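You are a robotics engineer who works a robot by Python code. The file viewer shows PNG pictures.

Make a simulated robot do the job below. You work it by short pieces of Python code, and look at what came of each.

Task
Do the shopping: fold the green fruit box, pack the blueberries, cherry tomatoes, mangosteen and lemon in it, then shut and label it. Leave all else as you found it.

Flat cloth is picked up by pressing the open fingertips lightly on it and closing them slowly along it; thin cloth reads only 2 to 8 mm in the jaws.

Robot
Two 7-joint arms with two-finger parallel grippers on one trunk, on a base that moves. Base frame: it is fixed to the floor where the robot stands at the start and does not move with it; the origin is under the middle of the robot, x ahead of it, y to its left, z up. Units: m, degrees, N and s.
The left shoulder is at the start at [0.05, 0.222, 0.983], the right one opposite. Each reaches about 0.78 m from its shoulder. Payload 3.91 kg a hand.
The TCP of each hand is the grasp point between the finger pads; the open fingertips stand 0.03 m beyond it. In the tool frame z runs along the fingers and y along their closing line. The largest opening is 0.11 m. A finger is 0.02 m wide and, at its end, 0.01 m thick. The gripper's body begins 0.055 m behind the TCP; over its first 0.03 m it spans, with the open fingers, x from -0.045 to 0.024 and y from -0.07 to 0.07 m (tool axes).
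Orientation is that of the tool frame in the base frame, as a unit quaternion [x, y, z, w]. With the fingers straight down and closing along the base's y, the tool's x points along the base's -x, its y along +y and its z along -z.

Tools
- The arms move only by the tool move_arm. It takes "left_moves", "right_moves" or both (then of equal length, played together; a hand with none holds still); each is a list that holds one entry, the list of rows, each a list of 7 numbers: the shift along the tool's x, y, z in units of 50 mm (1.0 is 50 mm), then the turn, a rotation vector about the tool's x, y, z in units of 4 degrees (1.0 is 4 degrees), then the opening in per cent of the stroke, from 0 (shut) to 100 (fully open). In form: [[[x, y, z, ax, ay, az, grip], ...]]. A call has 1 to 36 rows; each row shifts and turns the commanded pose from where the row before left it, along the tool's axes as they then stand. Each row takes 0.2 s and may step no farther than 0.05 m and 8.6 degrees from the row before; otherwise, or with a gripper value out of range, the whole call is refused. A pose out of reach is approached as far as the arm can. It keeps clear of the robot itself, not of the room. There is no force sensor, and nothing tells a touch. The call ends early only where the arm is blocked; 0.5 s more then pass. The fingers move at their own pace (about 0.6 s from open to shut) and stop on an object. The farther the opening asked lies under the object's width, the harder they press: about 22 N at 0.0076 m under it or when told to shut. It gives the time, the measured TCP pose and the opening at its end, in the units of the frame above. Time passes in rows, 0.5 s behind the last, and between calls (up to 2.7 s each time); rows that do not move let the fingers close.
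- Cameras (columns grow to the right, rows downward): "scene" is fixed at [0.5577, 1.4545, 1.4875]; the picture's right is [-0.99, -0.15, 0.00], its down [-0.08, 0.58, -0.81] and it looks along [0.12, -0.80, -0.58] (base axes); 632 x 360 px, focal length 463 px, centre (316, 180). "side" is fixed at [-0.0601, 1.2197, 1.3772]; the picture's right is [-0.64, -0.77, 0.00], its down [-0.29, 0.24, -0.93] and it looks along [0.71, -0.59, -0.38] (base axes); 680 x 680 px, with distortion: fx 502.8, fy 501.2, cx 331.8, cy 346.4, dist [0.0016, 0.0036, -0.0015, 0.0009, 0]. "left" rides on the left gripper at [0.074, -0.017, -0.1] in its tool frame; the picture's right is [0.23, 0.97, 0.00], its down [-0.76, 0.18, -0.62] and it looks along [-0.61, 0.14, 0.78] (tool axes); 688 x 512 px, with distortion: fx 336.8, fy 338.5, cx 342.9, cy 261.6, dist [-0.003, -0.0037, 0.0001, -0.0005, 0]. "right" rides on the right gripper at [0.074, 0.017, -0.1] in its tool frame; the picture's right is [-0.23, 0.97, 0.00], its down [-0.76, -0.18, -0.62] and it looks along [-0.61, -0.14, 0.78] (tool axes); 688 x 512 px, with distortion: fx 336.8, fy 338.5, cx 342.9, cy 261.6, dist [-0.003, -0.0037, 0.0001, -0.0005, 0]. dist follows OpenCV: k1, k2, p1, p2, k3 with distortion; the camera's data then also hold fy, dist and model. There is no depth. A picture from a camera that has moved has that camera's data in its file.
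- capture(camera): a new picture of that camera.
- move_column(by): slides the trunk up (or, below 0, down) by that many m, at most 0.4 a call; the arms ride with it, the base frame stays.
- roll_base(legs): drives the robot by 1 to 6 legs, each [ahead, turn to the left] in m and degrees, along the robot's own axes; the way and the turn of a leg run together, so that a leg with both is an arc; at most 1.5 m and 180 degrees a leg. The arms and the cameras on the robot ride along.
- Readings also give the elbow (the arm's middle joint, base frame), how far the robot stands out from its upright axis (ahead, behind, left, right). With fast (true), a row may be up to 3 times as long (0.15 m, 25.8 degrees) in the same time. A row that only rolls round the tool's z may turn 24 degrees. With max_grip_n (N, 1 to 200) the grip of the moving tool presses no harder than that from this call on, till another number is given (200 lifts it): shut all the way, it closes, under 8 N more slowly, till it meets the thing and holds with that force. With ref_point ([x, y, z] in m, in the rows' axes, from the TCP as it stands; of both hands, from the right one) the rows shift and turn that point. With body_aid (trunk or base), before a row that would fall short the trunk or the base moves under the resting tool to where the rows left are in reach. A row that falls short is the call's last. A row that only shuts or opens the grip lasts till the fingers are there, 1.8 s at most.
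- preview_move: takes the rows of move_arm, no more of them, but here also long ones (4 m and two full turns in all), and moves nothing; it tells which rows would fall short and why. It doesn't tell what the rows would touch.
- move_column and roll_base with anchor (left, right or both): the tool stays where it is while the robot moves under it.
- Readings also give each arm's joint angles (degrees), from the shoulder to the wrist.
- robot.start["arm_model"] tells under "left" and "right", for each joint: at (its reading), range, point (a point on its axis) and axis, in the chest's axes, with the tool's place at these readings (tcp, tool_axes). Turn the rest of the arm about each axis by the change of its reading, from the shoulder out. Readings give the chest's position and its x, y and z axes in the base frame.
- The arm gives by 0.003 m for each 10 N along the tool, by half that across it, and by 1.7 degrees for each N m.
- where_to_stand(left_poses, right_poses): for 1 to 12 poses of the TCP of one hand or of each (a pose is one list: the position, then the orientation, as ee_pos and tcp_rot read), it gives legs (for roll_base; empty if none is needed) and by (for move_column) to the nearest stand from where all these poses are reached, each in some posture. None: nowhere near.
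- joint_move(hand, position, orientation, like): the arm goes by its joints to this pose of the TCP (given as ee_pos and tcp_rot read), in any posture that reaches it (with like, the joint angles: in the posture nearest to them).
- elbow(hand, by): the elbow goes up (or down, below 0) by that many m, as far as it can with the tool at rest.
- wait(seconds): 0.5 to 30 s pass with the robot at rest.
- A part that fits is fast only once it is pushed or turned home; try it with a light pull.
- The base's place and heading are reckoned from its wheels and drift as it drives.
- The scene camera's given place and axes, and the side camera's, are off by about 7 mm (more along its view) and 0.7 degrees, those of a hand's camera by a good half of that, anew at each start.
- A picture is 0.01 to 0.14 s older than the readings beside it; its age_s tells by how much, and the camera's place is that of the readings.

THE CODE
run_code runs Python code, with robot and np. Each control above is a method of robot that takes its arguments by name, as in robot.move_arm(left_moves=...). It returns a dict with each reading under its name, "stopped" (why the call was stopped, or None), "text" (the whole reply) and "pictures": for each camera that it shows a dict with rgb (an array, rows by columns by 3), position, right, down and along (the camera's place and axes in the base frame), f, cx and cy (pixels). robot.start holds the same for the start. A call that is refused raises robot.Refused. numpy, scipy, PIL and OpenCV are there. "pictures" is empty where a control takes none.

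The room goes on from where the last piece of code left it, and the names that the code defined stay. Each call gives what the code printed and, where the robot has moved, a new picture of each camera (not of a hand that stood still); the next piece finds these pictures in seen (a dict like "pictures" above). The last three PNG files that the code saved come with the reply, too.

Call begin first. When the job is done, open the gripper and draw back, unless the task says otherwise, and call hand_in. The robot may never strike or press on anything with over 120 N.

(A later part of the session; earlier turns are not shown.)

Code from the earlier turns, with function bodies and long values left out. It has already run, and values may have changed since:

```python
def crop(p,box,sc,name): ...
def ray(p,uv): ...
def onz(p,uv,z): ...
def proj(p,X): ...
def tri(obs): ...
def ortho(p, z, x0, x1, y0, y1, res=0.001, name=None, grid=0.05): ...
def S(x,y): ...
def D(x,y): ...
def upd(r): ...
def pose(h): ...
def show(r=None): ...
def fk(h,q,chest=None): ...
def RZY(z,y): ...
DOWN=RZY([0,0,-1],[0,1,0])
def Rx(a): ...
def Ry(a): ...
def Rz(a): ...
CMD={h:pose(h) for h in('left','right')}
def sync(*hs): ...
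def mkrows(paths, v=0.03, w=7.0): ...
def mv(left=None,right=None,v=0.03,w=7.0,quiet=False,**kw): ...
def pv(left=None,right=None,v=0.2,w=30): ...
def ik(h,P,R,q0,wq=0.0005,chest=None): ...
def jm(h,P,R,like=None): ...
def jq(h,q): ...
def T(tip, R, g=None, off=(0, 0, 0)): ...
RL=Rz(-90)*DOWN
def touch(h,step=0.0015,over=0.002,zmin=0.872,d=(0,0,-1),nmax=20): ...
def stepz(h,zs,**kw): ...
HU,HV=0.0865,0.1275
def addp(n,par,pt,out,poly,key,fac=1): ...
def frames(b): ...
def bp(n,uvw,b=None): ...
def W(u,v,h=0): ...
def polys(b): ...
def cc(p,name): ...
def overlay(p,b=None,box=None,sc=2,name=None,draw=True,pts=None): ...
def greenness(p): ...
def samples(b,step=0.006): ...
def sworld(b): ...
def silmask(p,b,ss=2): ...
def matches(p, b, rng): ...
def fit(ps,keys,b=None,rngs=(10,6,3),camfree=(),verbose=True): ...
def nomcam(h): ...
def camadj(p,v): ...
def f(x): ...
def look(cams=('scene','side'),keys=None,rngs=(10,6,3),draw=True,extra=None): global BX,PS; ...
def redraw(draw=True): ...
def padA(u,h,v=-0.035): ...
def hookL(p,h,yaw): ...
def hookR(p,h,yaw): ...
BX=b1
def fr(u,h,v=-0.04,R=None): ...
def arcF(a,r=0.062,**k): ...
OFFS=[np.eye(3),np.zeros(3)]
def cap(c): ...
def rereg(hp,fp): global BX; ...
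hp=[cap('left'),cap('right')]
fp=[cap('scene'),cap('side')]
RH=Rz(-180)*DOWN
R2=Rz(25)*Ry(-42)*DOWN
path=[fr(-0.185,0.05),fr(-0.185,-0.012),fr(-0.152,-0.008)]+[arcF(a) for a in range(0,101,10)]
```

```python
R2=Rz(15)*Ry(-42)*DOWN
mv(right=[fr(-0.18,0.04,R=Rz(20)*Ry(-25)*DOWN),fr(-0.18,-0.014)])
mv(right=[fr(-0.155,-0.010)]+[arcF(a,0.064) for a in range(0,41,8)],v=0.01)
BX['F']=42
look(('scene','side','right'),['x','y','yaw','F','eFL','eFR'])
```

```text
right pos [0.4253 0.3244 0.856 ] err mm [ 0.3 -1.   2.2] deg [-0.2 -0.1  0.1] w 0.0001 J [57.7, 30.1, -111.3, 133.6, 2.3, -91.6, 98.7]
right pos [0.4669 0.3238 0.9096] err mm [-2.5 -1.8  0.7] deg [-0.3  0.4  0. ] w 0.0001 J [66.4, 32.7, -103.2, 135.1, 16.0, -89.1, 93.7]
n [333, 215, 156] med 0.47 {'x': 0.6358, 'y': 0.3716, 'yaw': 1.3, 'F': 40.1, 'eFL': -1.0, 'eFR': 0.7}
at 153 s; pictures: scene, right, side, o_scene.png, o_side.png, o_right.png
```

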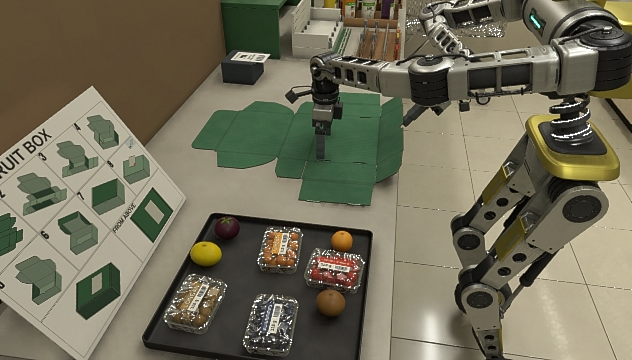

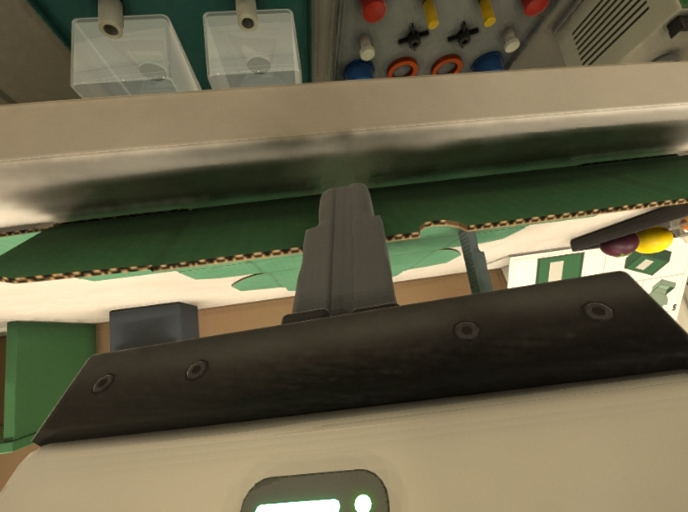

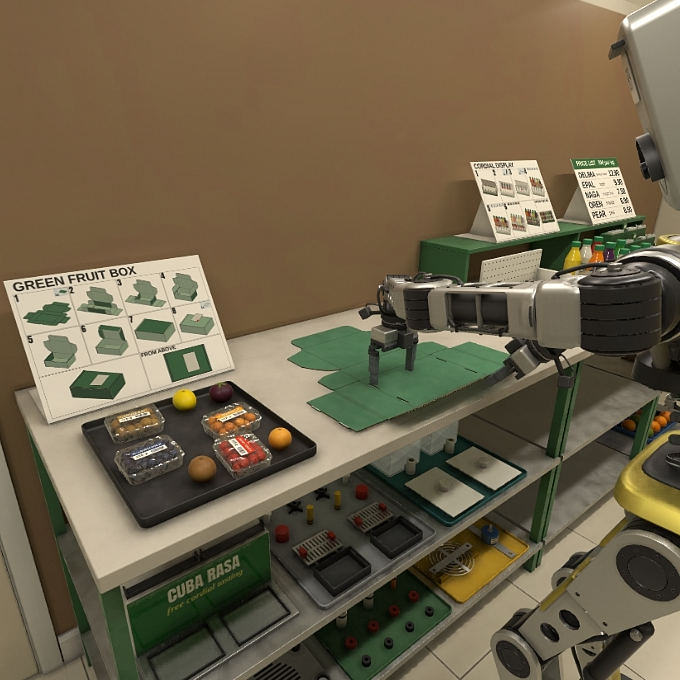

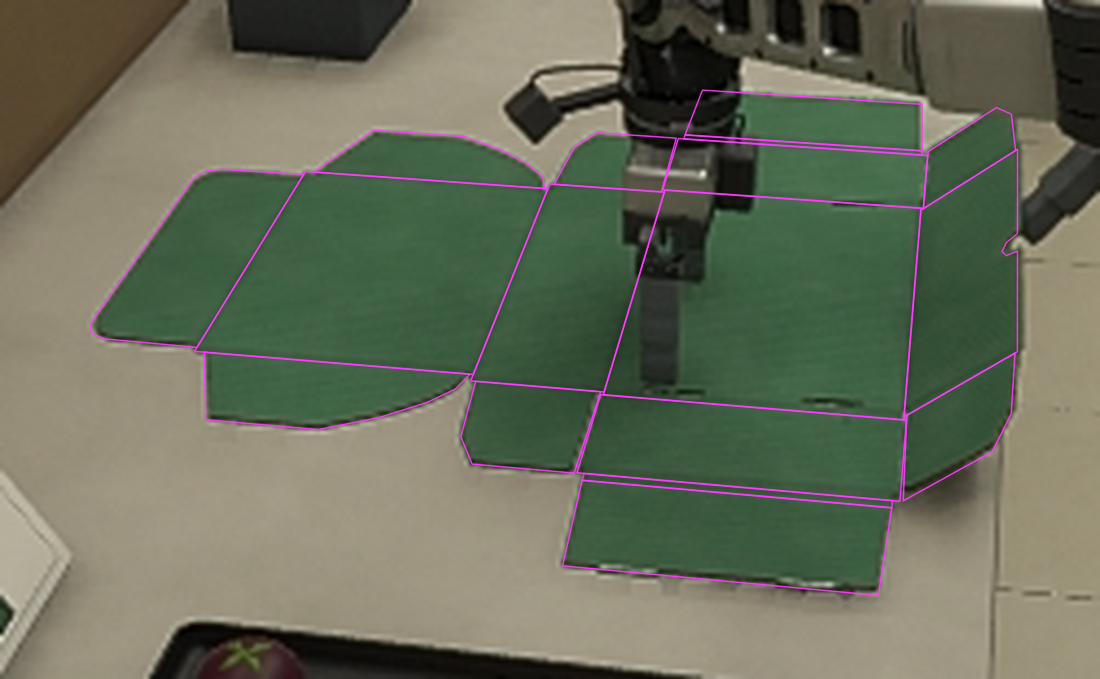

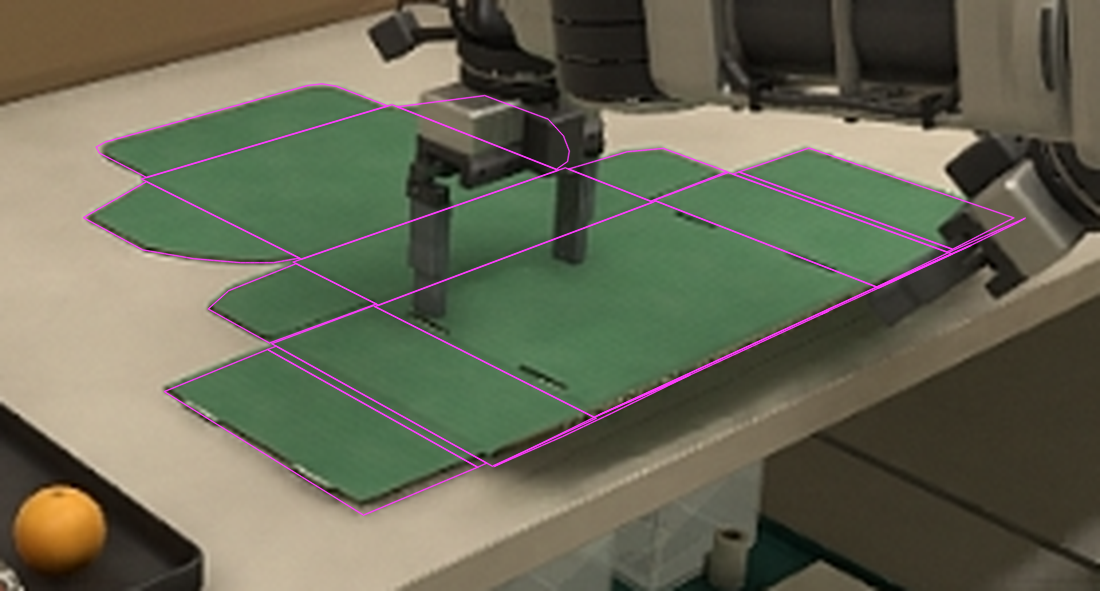

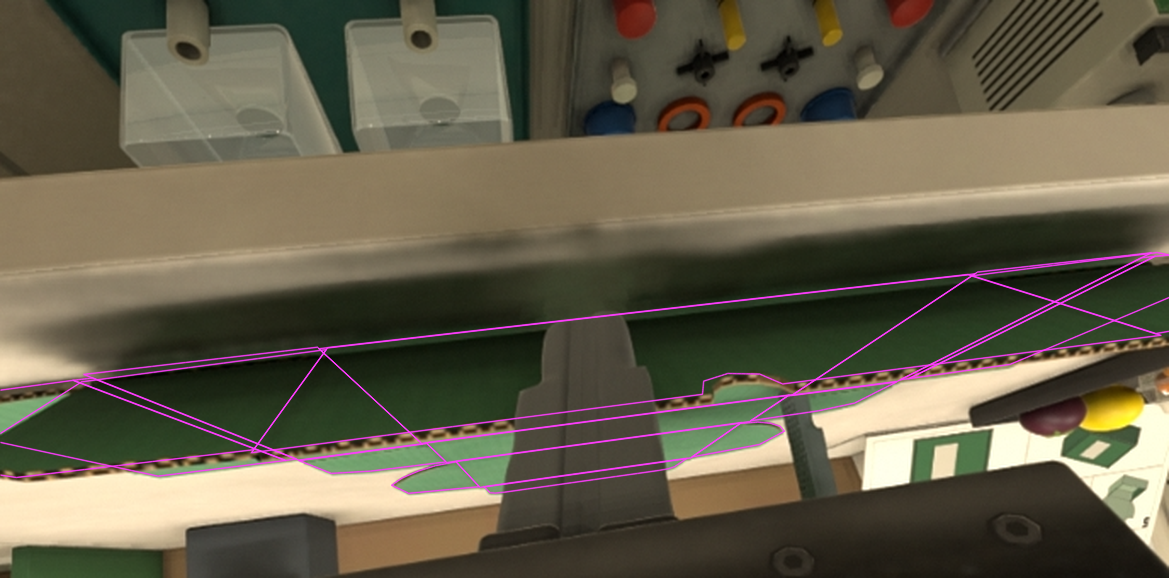

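```python
mv(right=[arcF(a,0.062) for a in range(48,101,8)]+[arcF(100,0.062)],v=0.01)
BX['F']=100
look(('scene','side'),['x','y','yaw','F','eFL','eFR','pitch','z'])
import shutil; shutil.copy('o_scene.png','s1.png')
mv(right=[arcF(a,0.07) for a in range(90,29,-15)],v=0.02)
look(('scene','side'),None,draw=False)
```

```text
right pos [0.5341 0.3218 0.9311] err mm [-0.3 -1.1  2.2] deg [-0.2  0.1 -0.1] w 0.0001 J [72.1, 34.9, -97.6, 127.0, 25.6, -80.0, 86.2]
n [468, 359] med 0.25 {'x': 0.6384, 'y': 0.3722, 'yaw': 2.4, 'F': 92.6, 'eFL': -1.2, 'eFR': -0.3, 'pitch': 0.1, 'z': 0.8526}
right pos [0.4654 0.3185 0.9061] err mm [-1.2 -0.4  2.8] deg [-0.1 -0.1  0.1] w 0.0001 J [66.5, 33.8, -104.7, 135.9, 14.3, -88.6, 94.5]
at 157 s; pictures: scene, right, side, s1.png, o_scene.png, o_side.png
```

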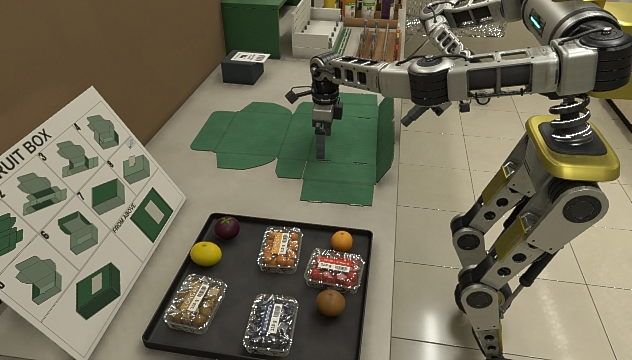

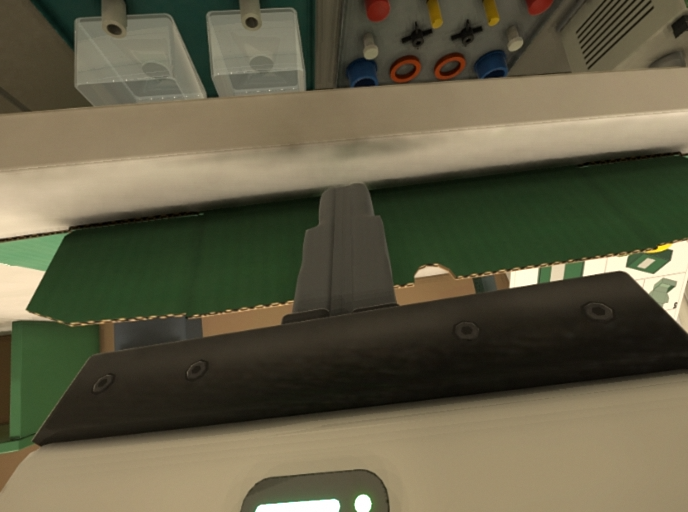

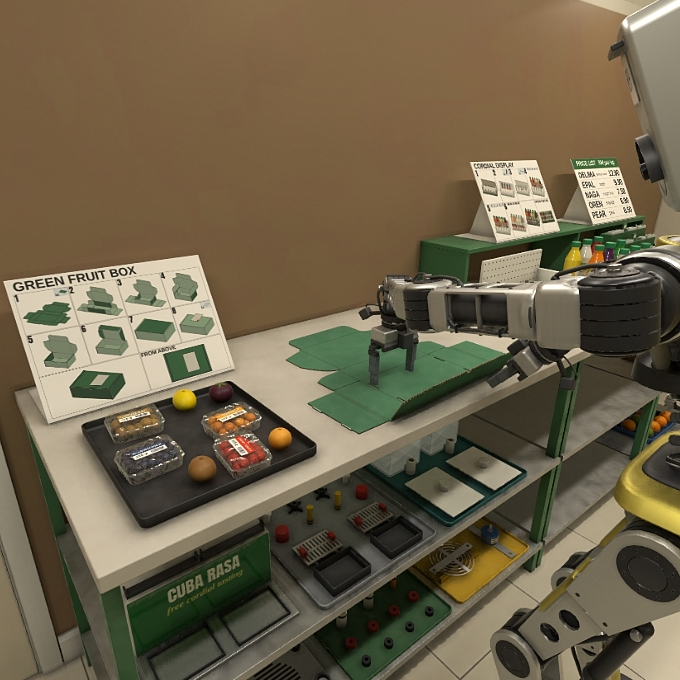

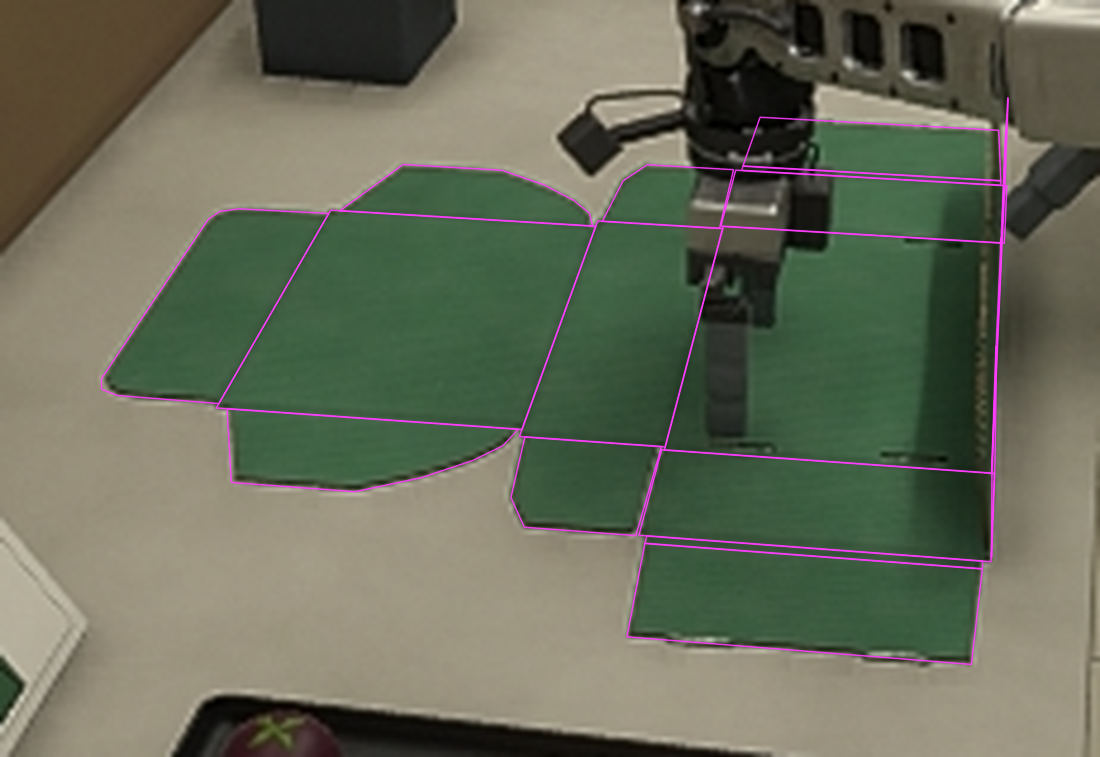

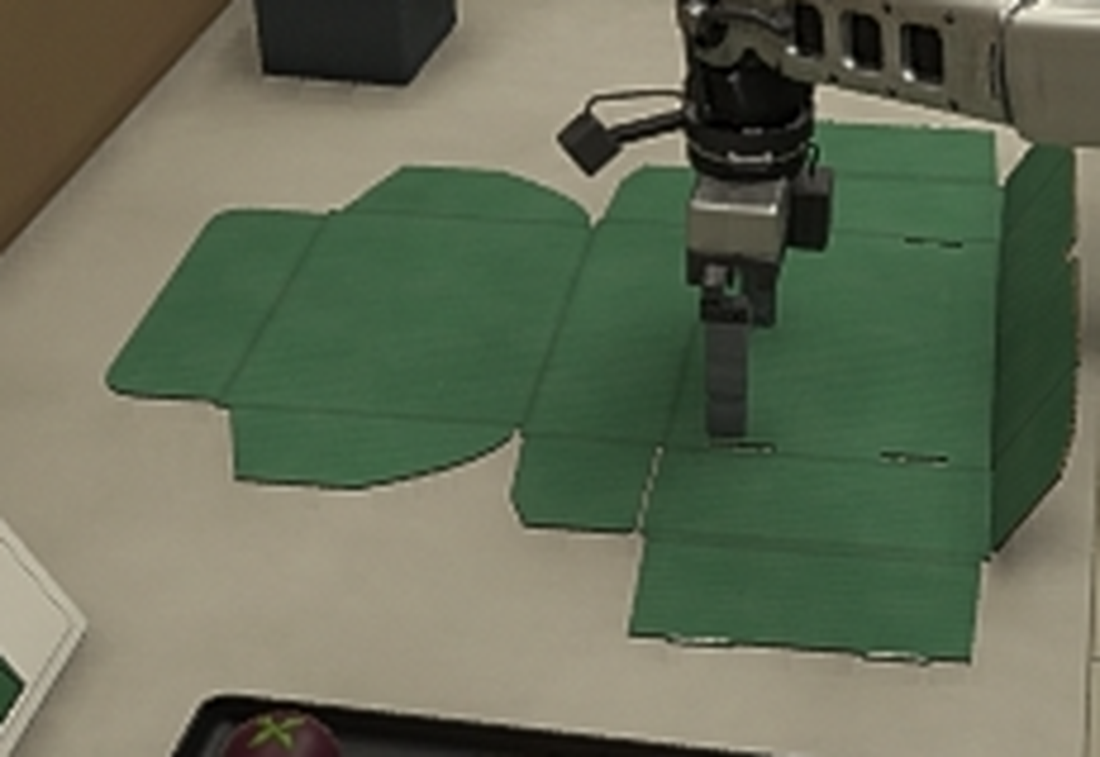

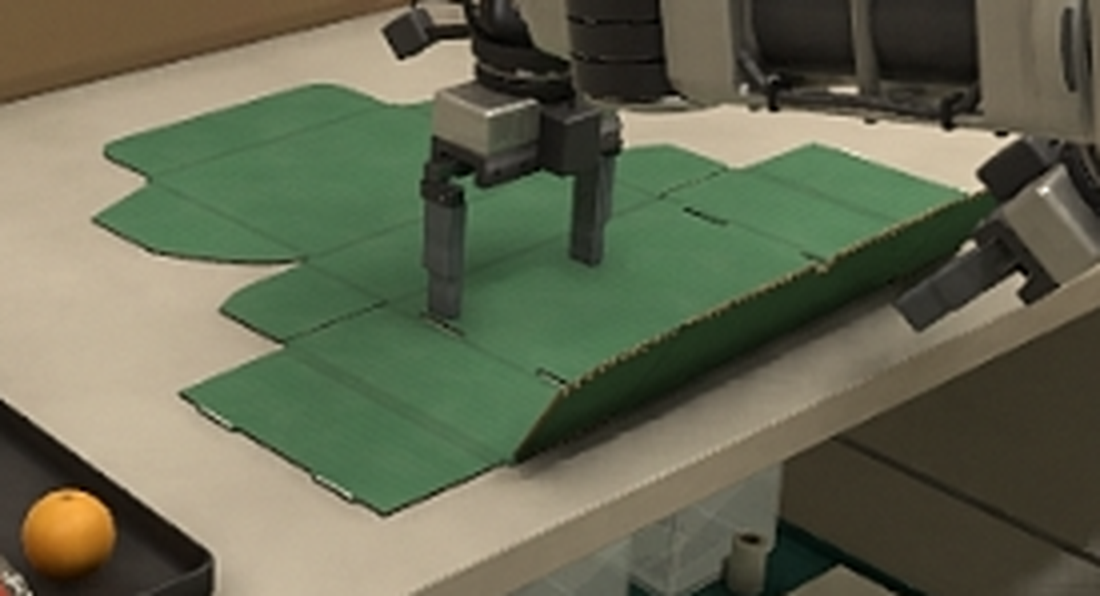

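```python
BX.update(F=57,pitch=0,z=0.8522,eFL=0,eFR=0)
look(('scene','side','right'),['x','y','yaw','F'])
mv(right=[arcF(a,0.062) for a in range(48,133,7)]+[arcF(132,0.062)],v=0.01)
BX['F']=130
look(('scene','side'),['x','y','yaw','F'])
shutil.copy('o_scene.png','s1.png')
mv(right=[arcF(a,0.066) for a in range(120,44,-15)],v=0.02)
BX['F']=85
look(('scene','side'),['x','y','yaw','F'])
```

```text
n [333, 348, 59] med 0.27 {'x': 0.6378, 'y': 0.3717, 'yaw': 2.4, 'F': 59.9}
right pos [0.5686 0.3216 0.9159] err mm [ 0.6 -1.1  2. ] deg [-0.2  0.1 -0.1] w 0.0001 J [71.7, 34.4, -97.6, 119.1, 25.9, -73.5, 83.1]
n [378, 352] med 0.25 {'x': 0.639, 'y': 0.3719, 'yaw': 2.7, 'F': 131.1}
right pos [0.4829 0.319  0.9158] err mm [1.6 0.4 1.3] deg [-0.2 -0.1  0.1] w 0.0001 J [68.3, 34.5, -102.3, 134.6, 17.7, -86.8, 92.4]
n [339, 331] med 0.25 {'x': 0.6395, 'y': 0.3718, 'yaw': 2.8, 'F': 84.3}
at 162 s; pictures: scene, right, side, s1.png, o_scene.png, o_side.png
```

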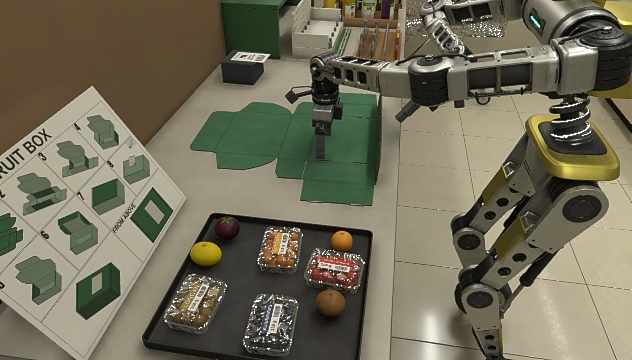

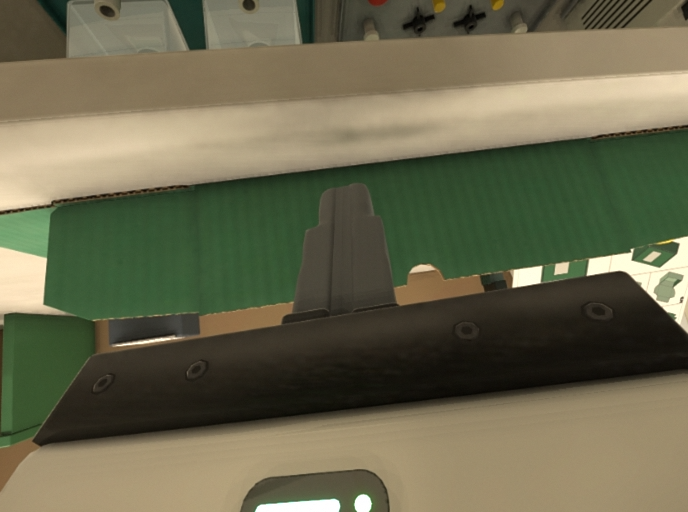

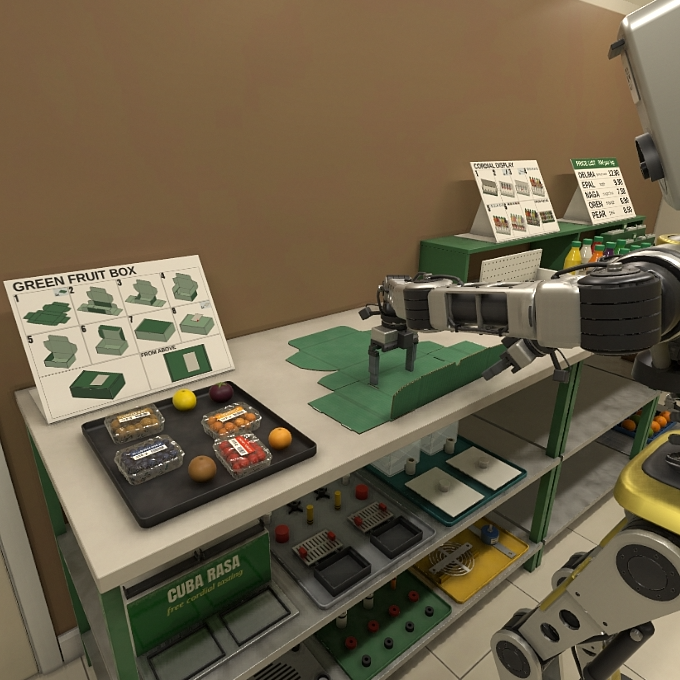

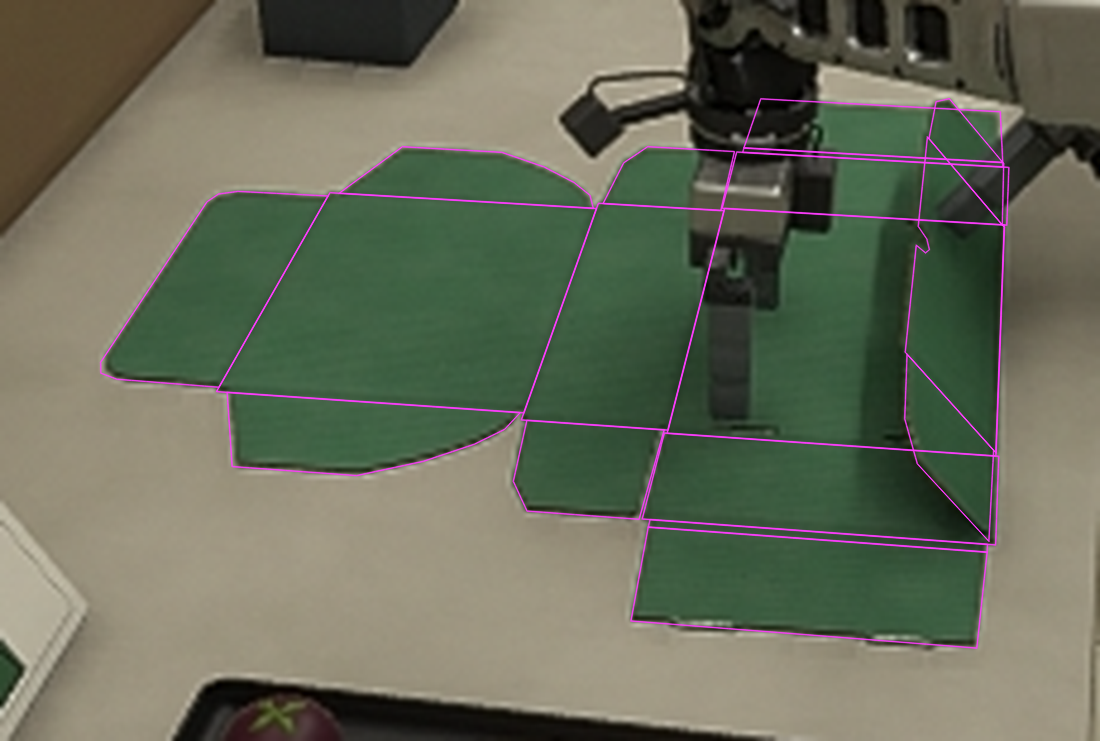

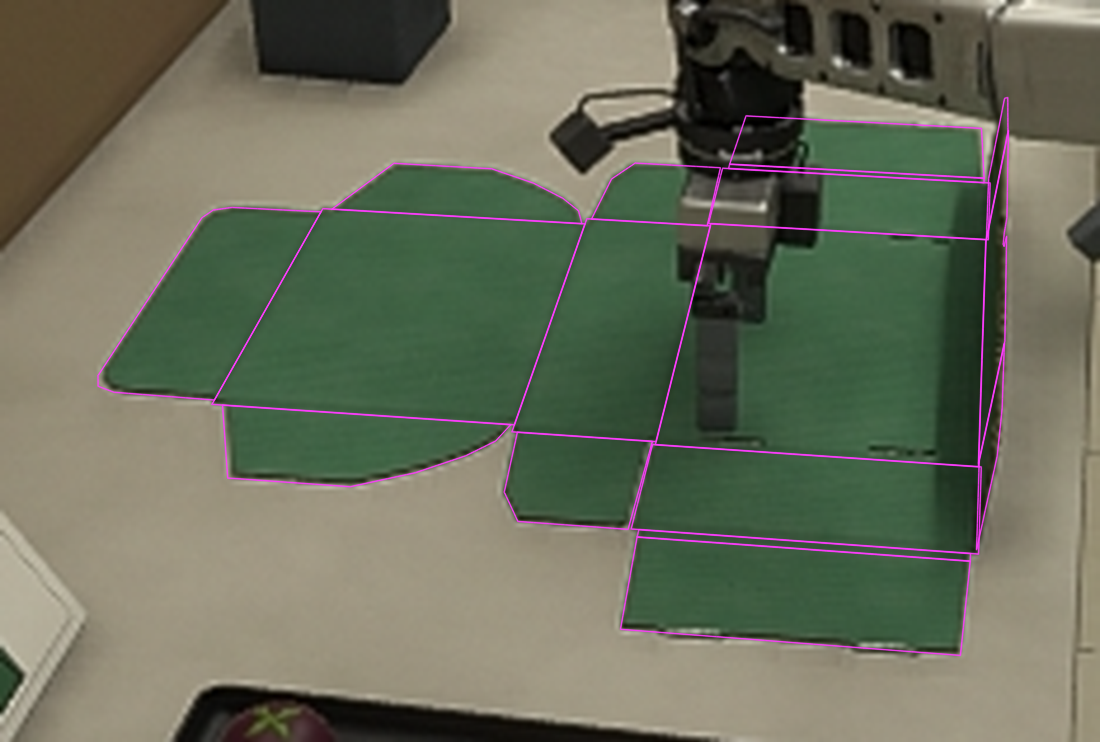

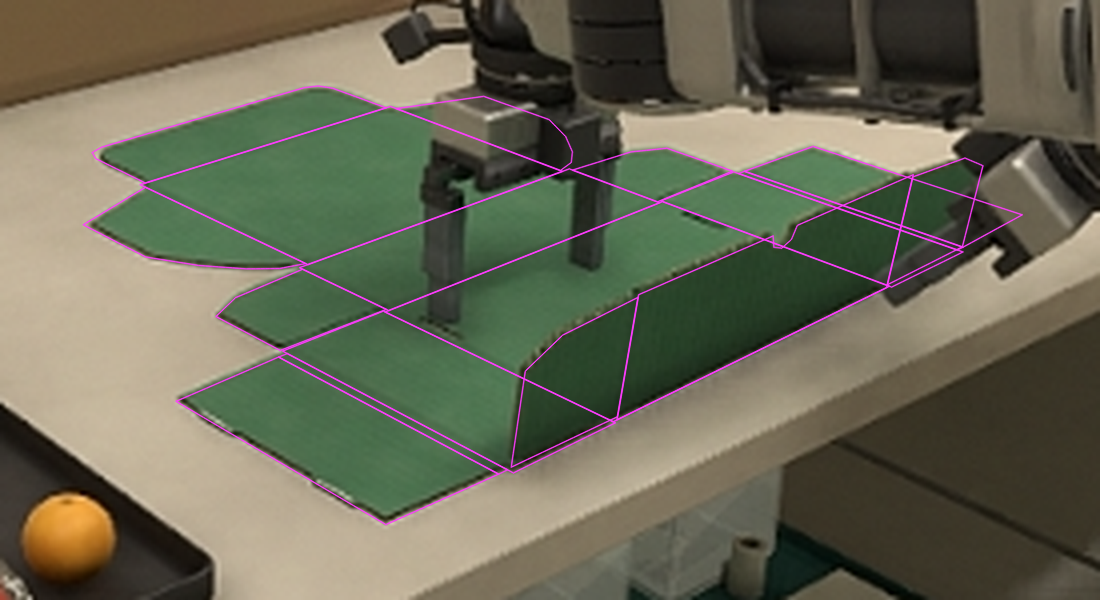

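```python
mv(right=[arcF(a,0.062) for a in range(69,140,7)]+[arcF(140,0.062)]*2,v=0.01)
BX['F']=140
look(('scene','side'),['x','y','yaw','F'])
mv(right=[arcF(a,0.066) for a in range(120,44,-15)],v=0.02)
BX['F']=90
look(('side',),['x','y','yaw','F'])
upd(robot.wait(seconds=10))
look(('side',),['x','y','yaw','F'])
```

```text
right pos [0.5745 0.3223 0.9112] err mm [-1.5 -0.5  3.5] deg [-0.2 -0.2  0. ] w 0.0001 J [72.8, 34.0, -98.7, 117.8, 26.2, -72.1, 83.4]
n [377, 344] med 0.25 {'x': 0.6408, 'y': 0.3722, 'yaw': 3.2, 'F': 131.6}
right pos [0.4828 0.3159 0.9163] err mm [-0.7 -1.8  1.8] deg [-0.2 -0.1 -0.1] w 0.0001 J [68.3, 35.0, -102.1, 134.7, 17.9, -86.5, 92.1]
n [339] med 0.21 {'x': 0.6416, 'y': 0.3722, 'yaw': 3.3, 'F': 95.2}
n [336] med 0.18 {'x': 0.6417, 'y': 0.3723, 'yaw': 3.3, 'F': 95.3}
at 177 s; pictures: scene, side, o_scene.png, o_side.png
```

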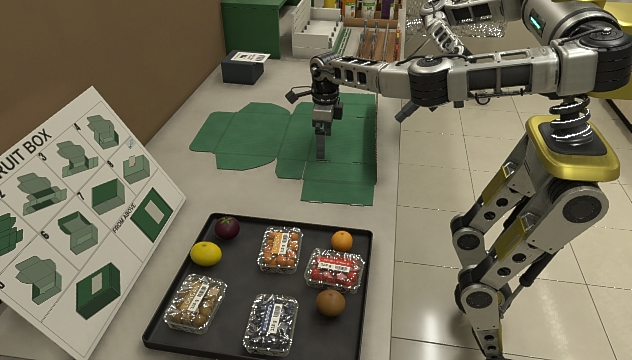

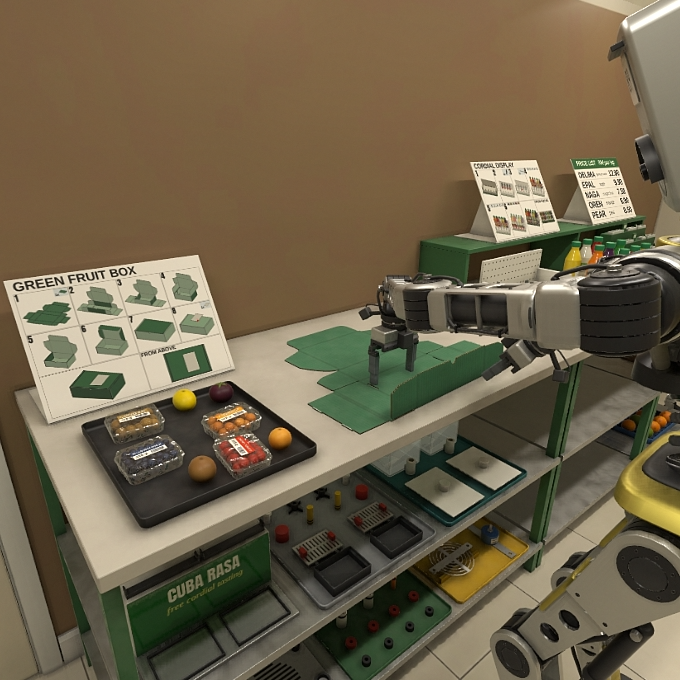

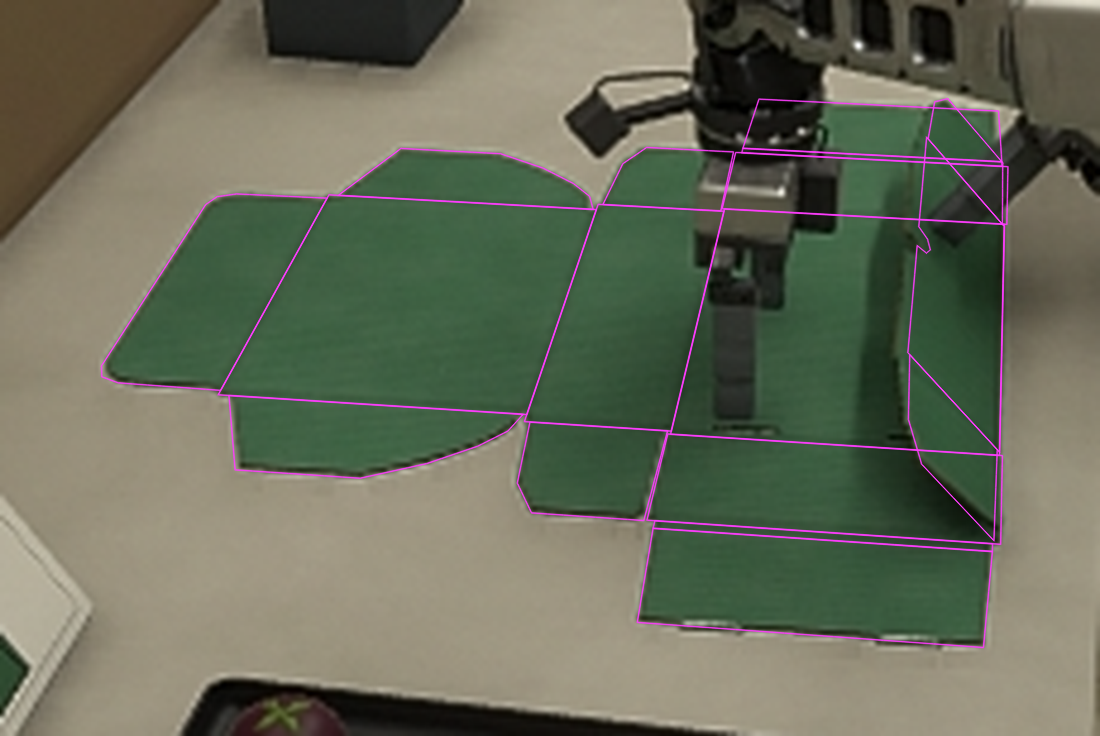

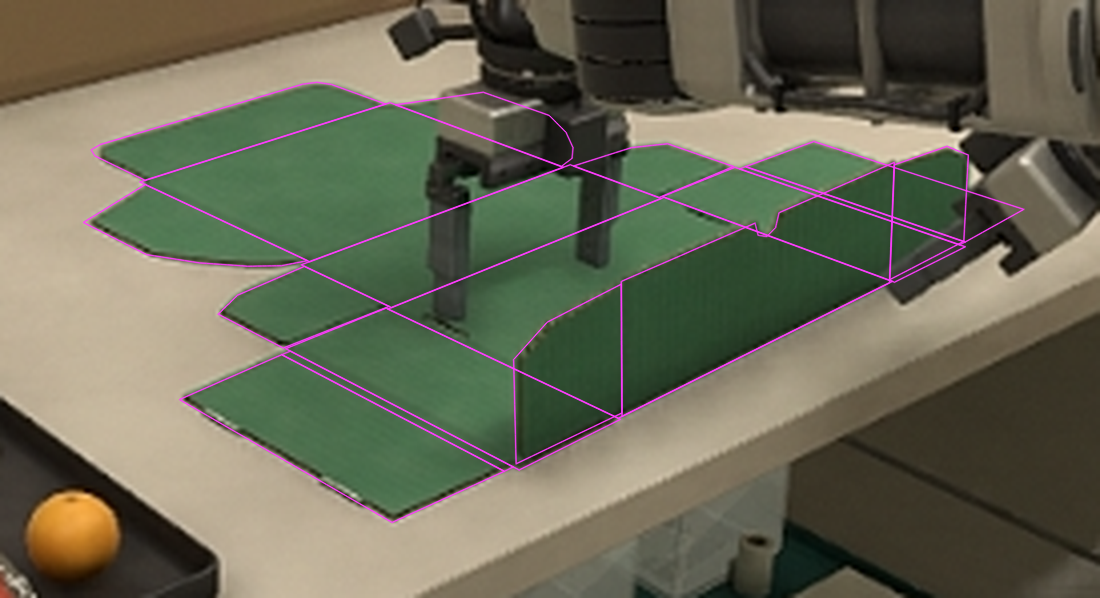

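```python
mv(right=[fr(-0.16,0.10,v=-0.10,R=Rz(25)*Ry(-20)*DOWN),((0.52,0.12,1.0),Rz(60)*DOWN,0)],left=[(W(0.055,0.05,0.15),None,None),(W(0.0,0.05,0.15),Rz(BX['yaw']-90)*DOWN,40)],w=8)
def wallgrip(b,v=0.03,r=0.035,g=40,R0=RL):
    # tip middle on the front wall at r from its hinge, fingers along the wall
    R=Rz(b['yaw'])*Ry(b['pitch']+b['F']-90)*R0
    return T(bp('F',(-HU-r,v,-0.0003),b),R,g)
mv(left=[wallgrip(BX,r=0.10),wallgrip(BX,r=0.03)],v=0.02)
mv(left=[(None,None,0)],max_grip_n=20)
b1=dict(BX,z=BX['z']+0.04)
mv(left=[wallgrip(b1,r=0.03,g=0)],v=0.01)
BX.update(z=0.875,pitch=10,F=85)
look(('scene','side'),None,draw=False)
```

```text
left pos [0.6377 0.4227 1.0017] err mm [-1.1  0.5 -0.5] deg [0.  0.  0.1] w 0.0438 J [86.6, 12.3, -83.6, 69.0, 84.8, -94.0, -31.7]
right pos [0.5205 0.1172 0.9994] err mm [ 0.5 -2.8 -0.6] deg [0.5 0.  0.3] w 0.0001 J [90.2, 63.2, -90.0, 115.1, 90.5, -89.8, -6.8]
left pos [0.5576 0.3981 0.9105] err mm [-1.2  0.5 -1.5] deg [-0.1  0.   0.1] w 0.0438 J [78.1, 14.5, -89.8, 83.4, 83.9, -87.6, -19.1]
left pos [0.5583 0.3988 0.9119] err mm [-0.5  1.2 -0.1] deg [-0.   0.1 -0. ] w 0.0026 J [78.1, 14.5, -89.8, 83.4, 83.9, -87.6, -19.2]
left pos [0.5579 0.3995 0.9526] err mm [-0.9  1.9  0.6] deg [-0.  -0.1  0.1] w 0.0026 J [81.5, 15.0, -86.9, 85.1, 86.7, -91.8, -18.2]
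at 185 s; pictures: scene, right, left, side, o_scene.png, o_side.png
```

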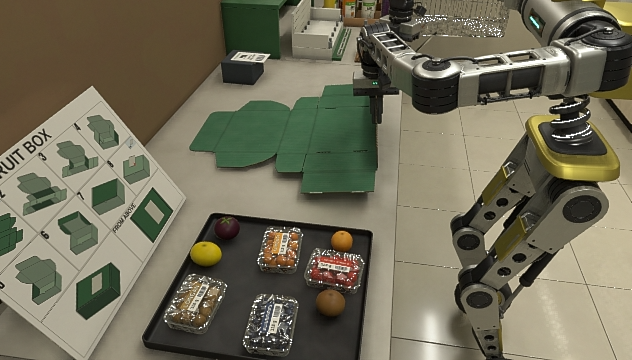

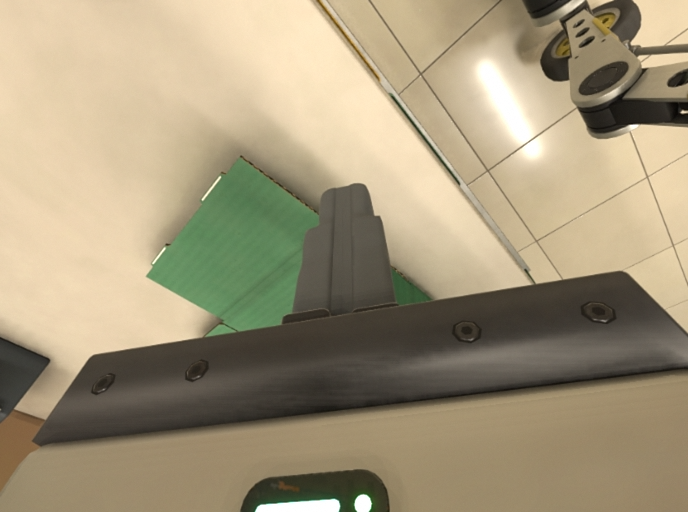

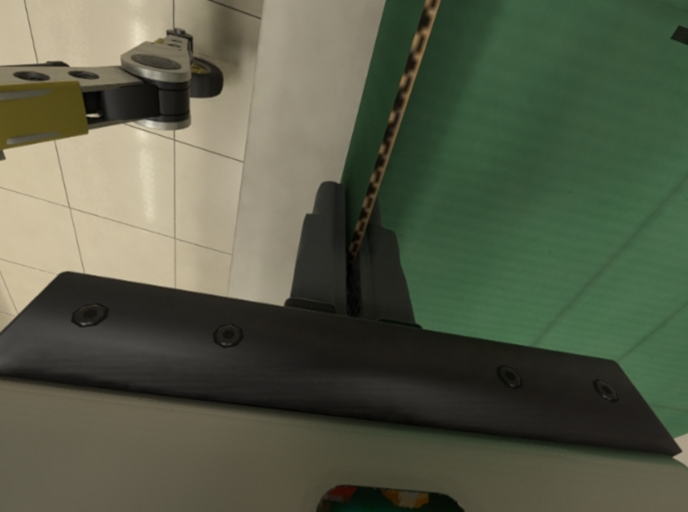

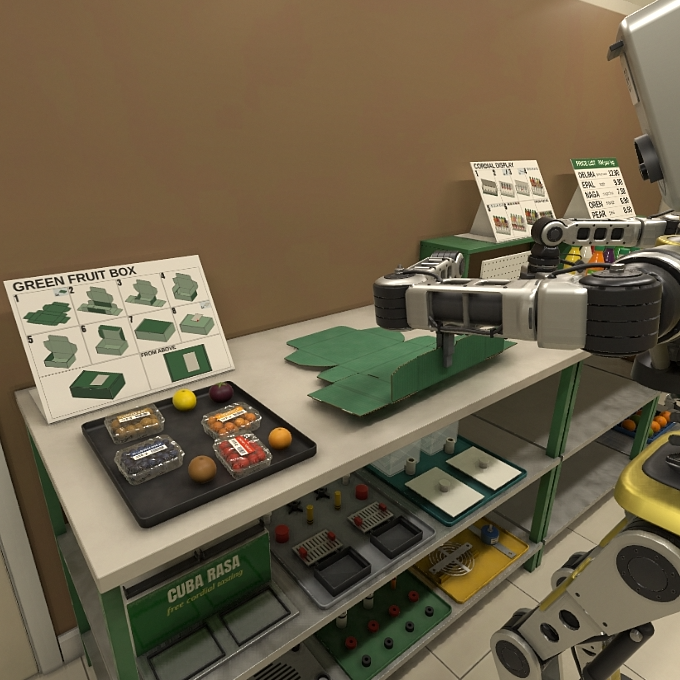

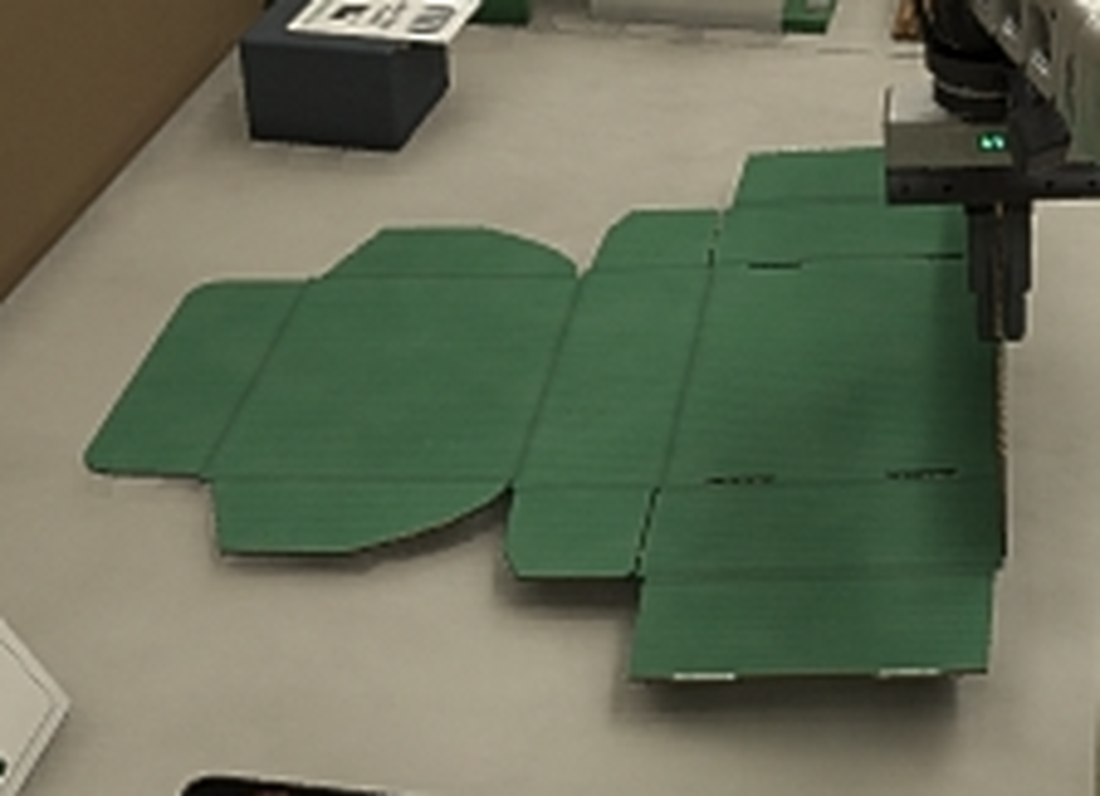

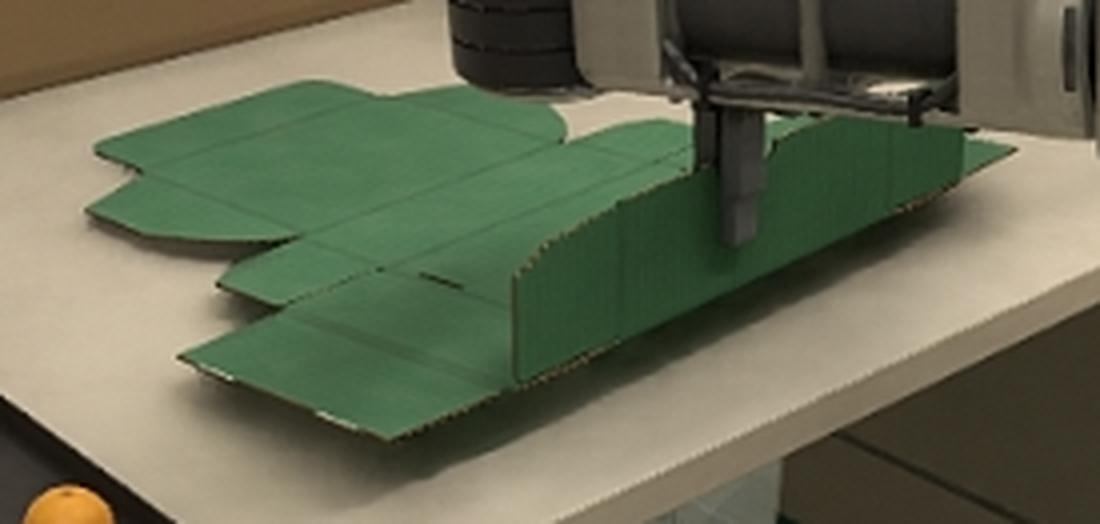

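```python
bflat=dict(BX,z=0.8522,pitch=0,F=95.3)
BX.update(z=0.885,pitch=4,F=91)
look(('scene','side'),['x','y','z','yaw','pitch','roll','F','B','lid','sL','sR'],rngs=(12,8,5,3))
b1=dict(bflat,z=0.8522+0.045,pitch=-20,x=0.61,yaw=0)
mv(left=[wallgrip(b1,r=0.03,g=0)],v=0.008,w=2)
BX.update(x=0.615,z=0.88,pitch=-8,F=83,yaw=0,B=-8,lid=-3)
look(('scene','side'),['x','y','z','yaw','pitch','roll','F','B','lid','sL','sR'],rngs=(20,12,8,5,3))
```

```text
n [319, 152] med 0.23 {'x': 0.6411, 'y': 0.3732, 'z': 0.8805, 'yaw': 3.6, 'pitch': 5.8, 'roll': -0.1, 'F': 88.6, 'B': 2.8, 'lid': -0.6, 'sL': 1.8, 'sR': 0.9}
left pos [0.5128 0.4016 0.9251] err mm [-0.4 -0.7 -0.5] deg [-0.2  0.2 -0. ] w 0.0026 J [80.2, 20.9, -95.2, 110.8, 63.6, -85.0, 0.6]
n [284, 213] med 0.25 {'x': 0.6142, 'y': 0.3744, 'z': 0.8627, 'yaw': 0.3, 'pitch': 3.1, 'roll': -0.3, 'F': 71.6, 'B': 1.6, 'lid': 0.6, 'sL': 1.1, 'sR': 0.2}
at 187 s; pictures: scene, left, side, o_scene.png, o_side.png
```

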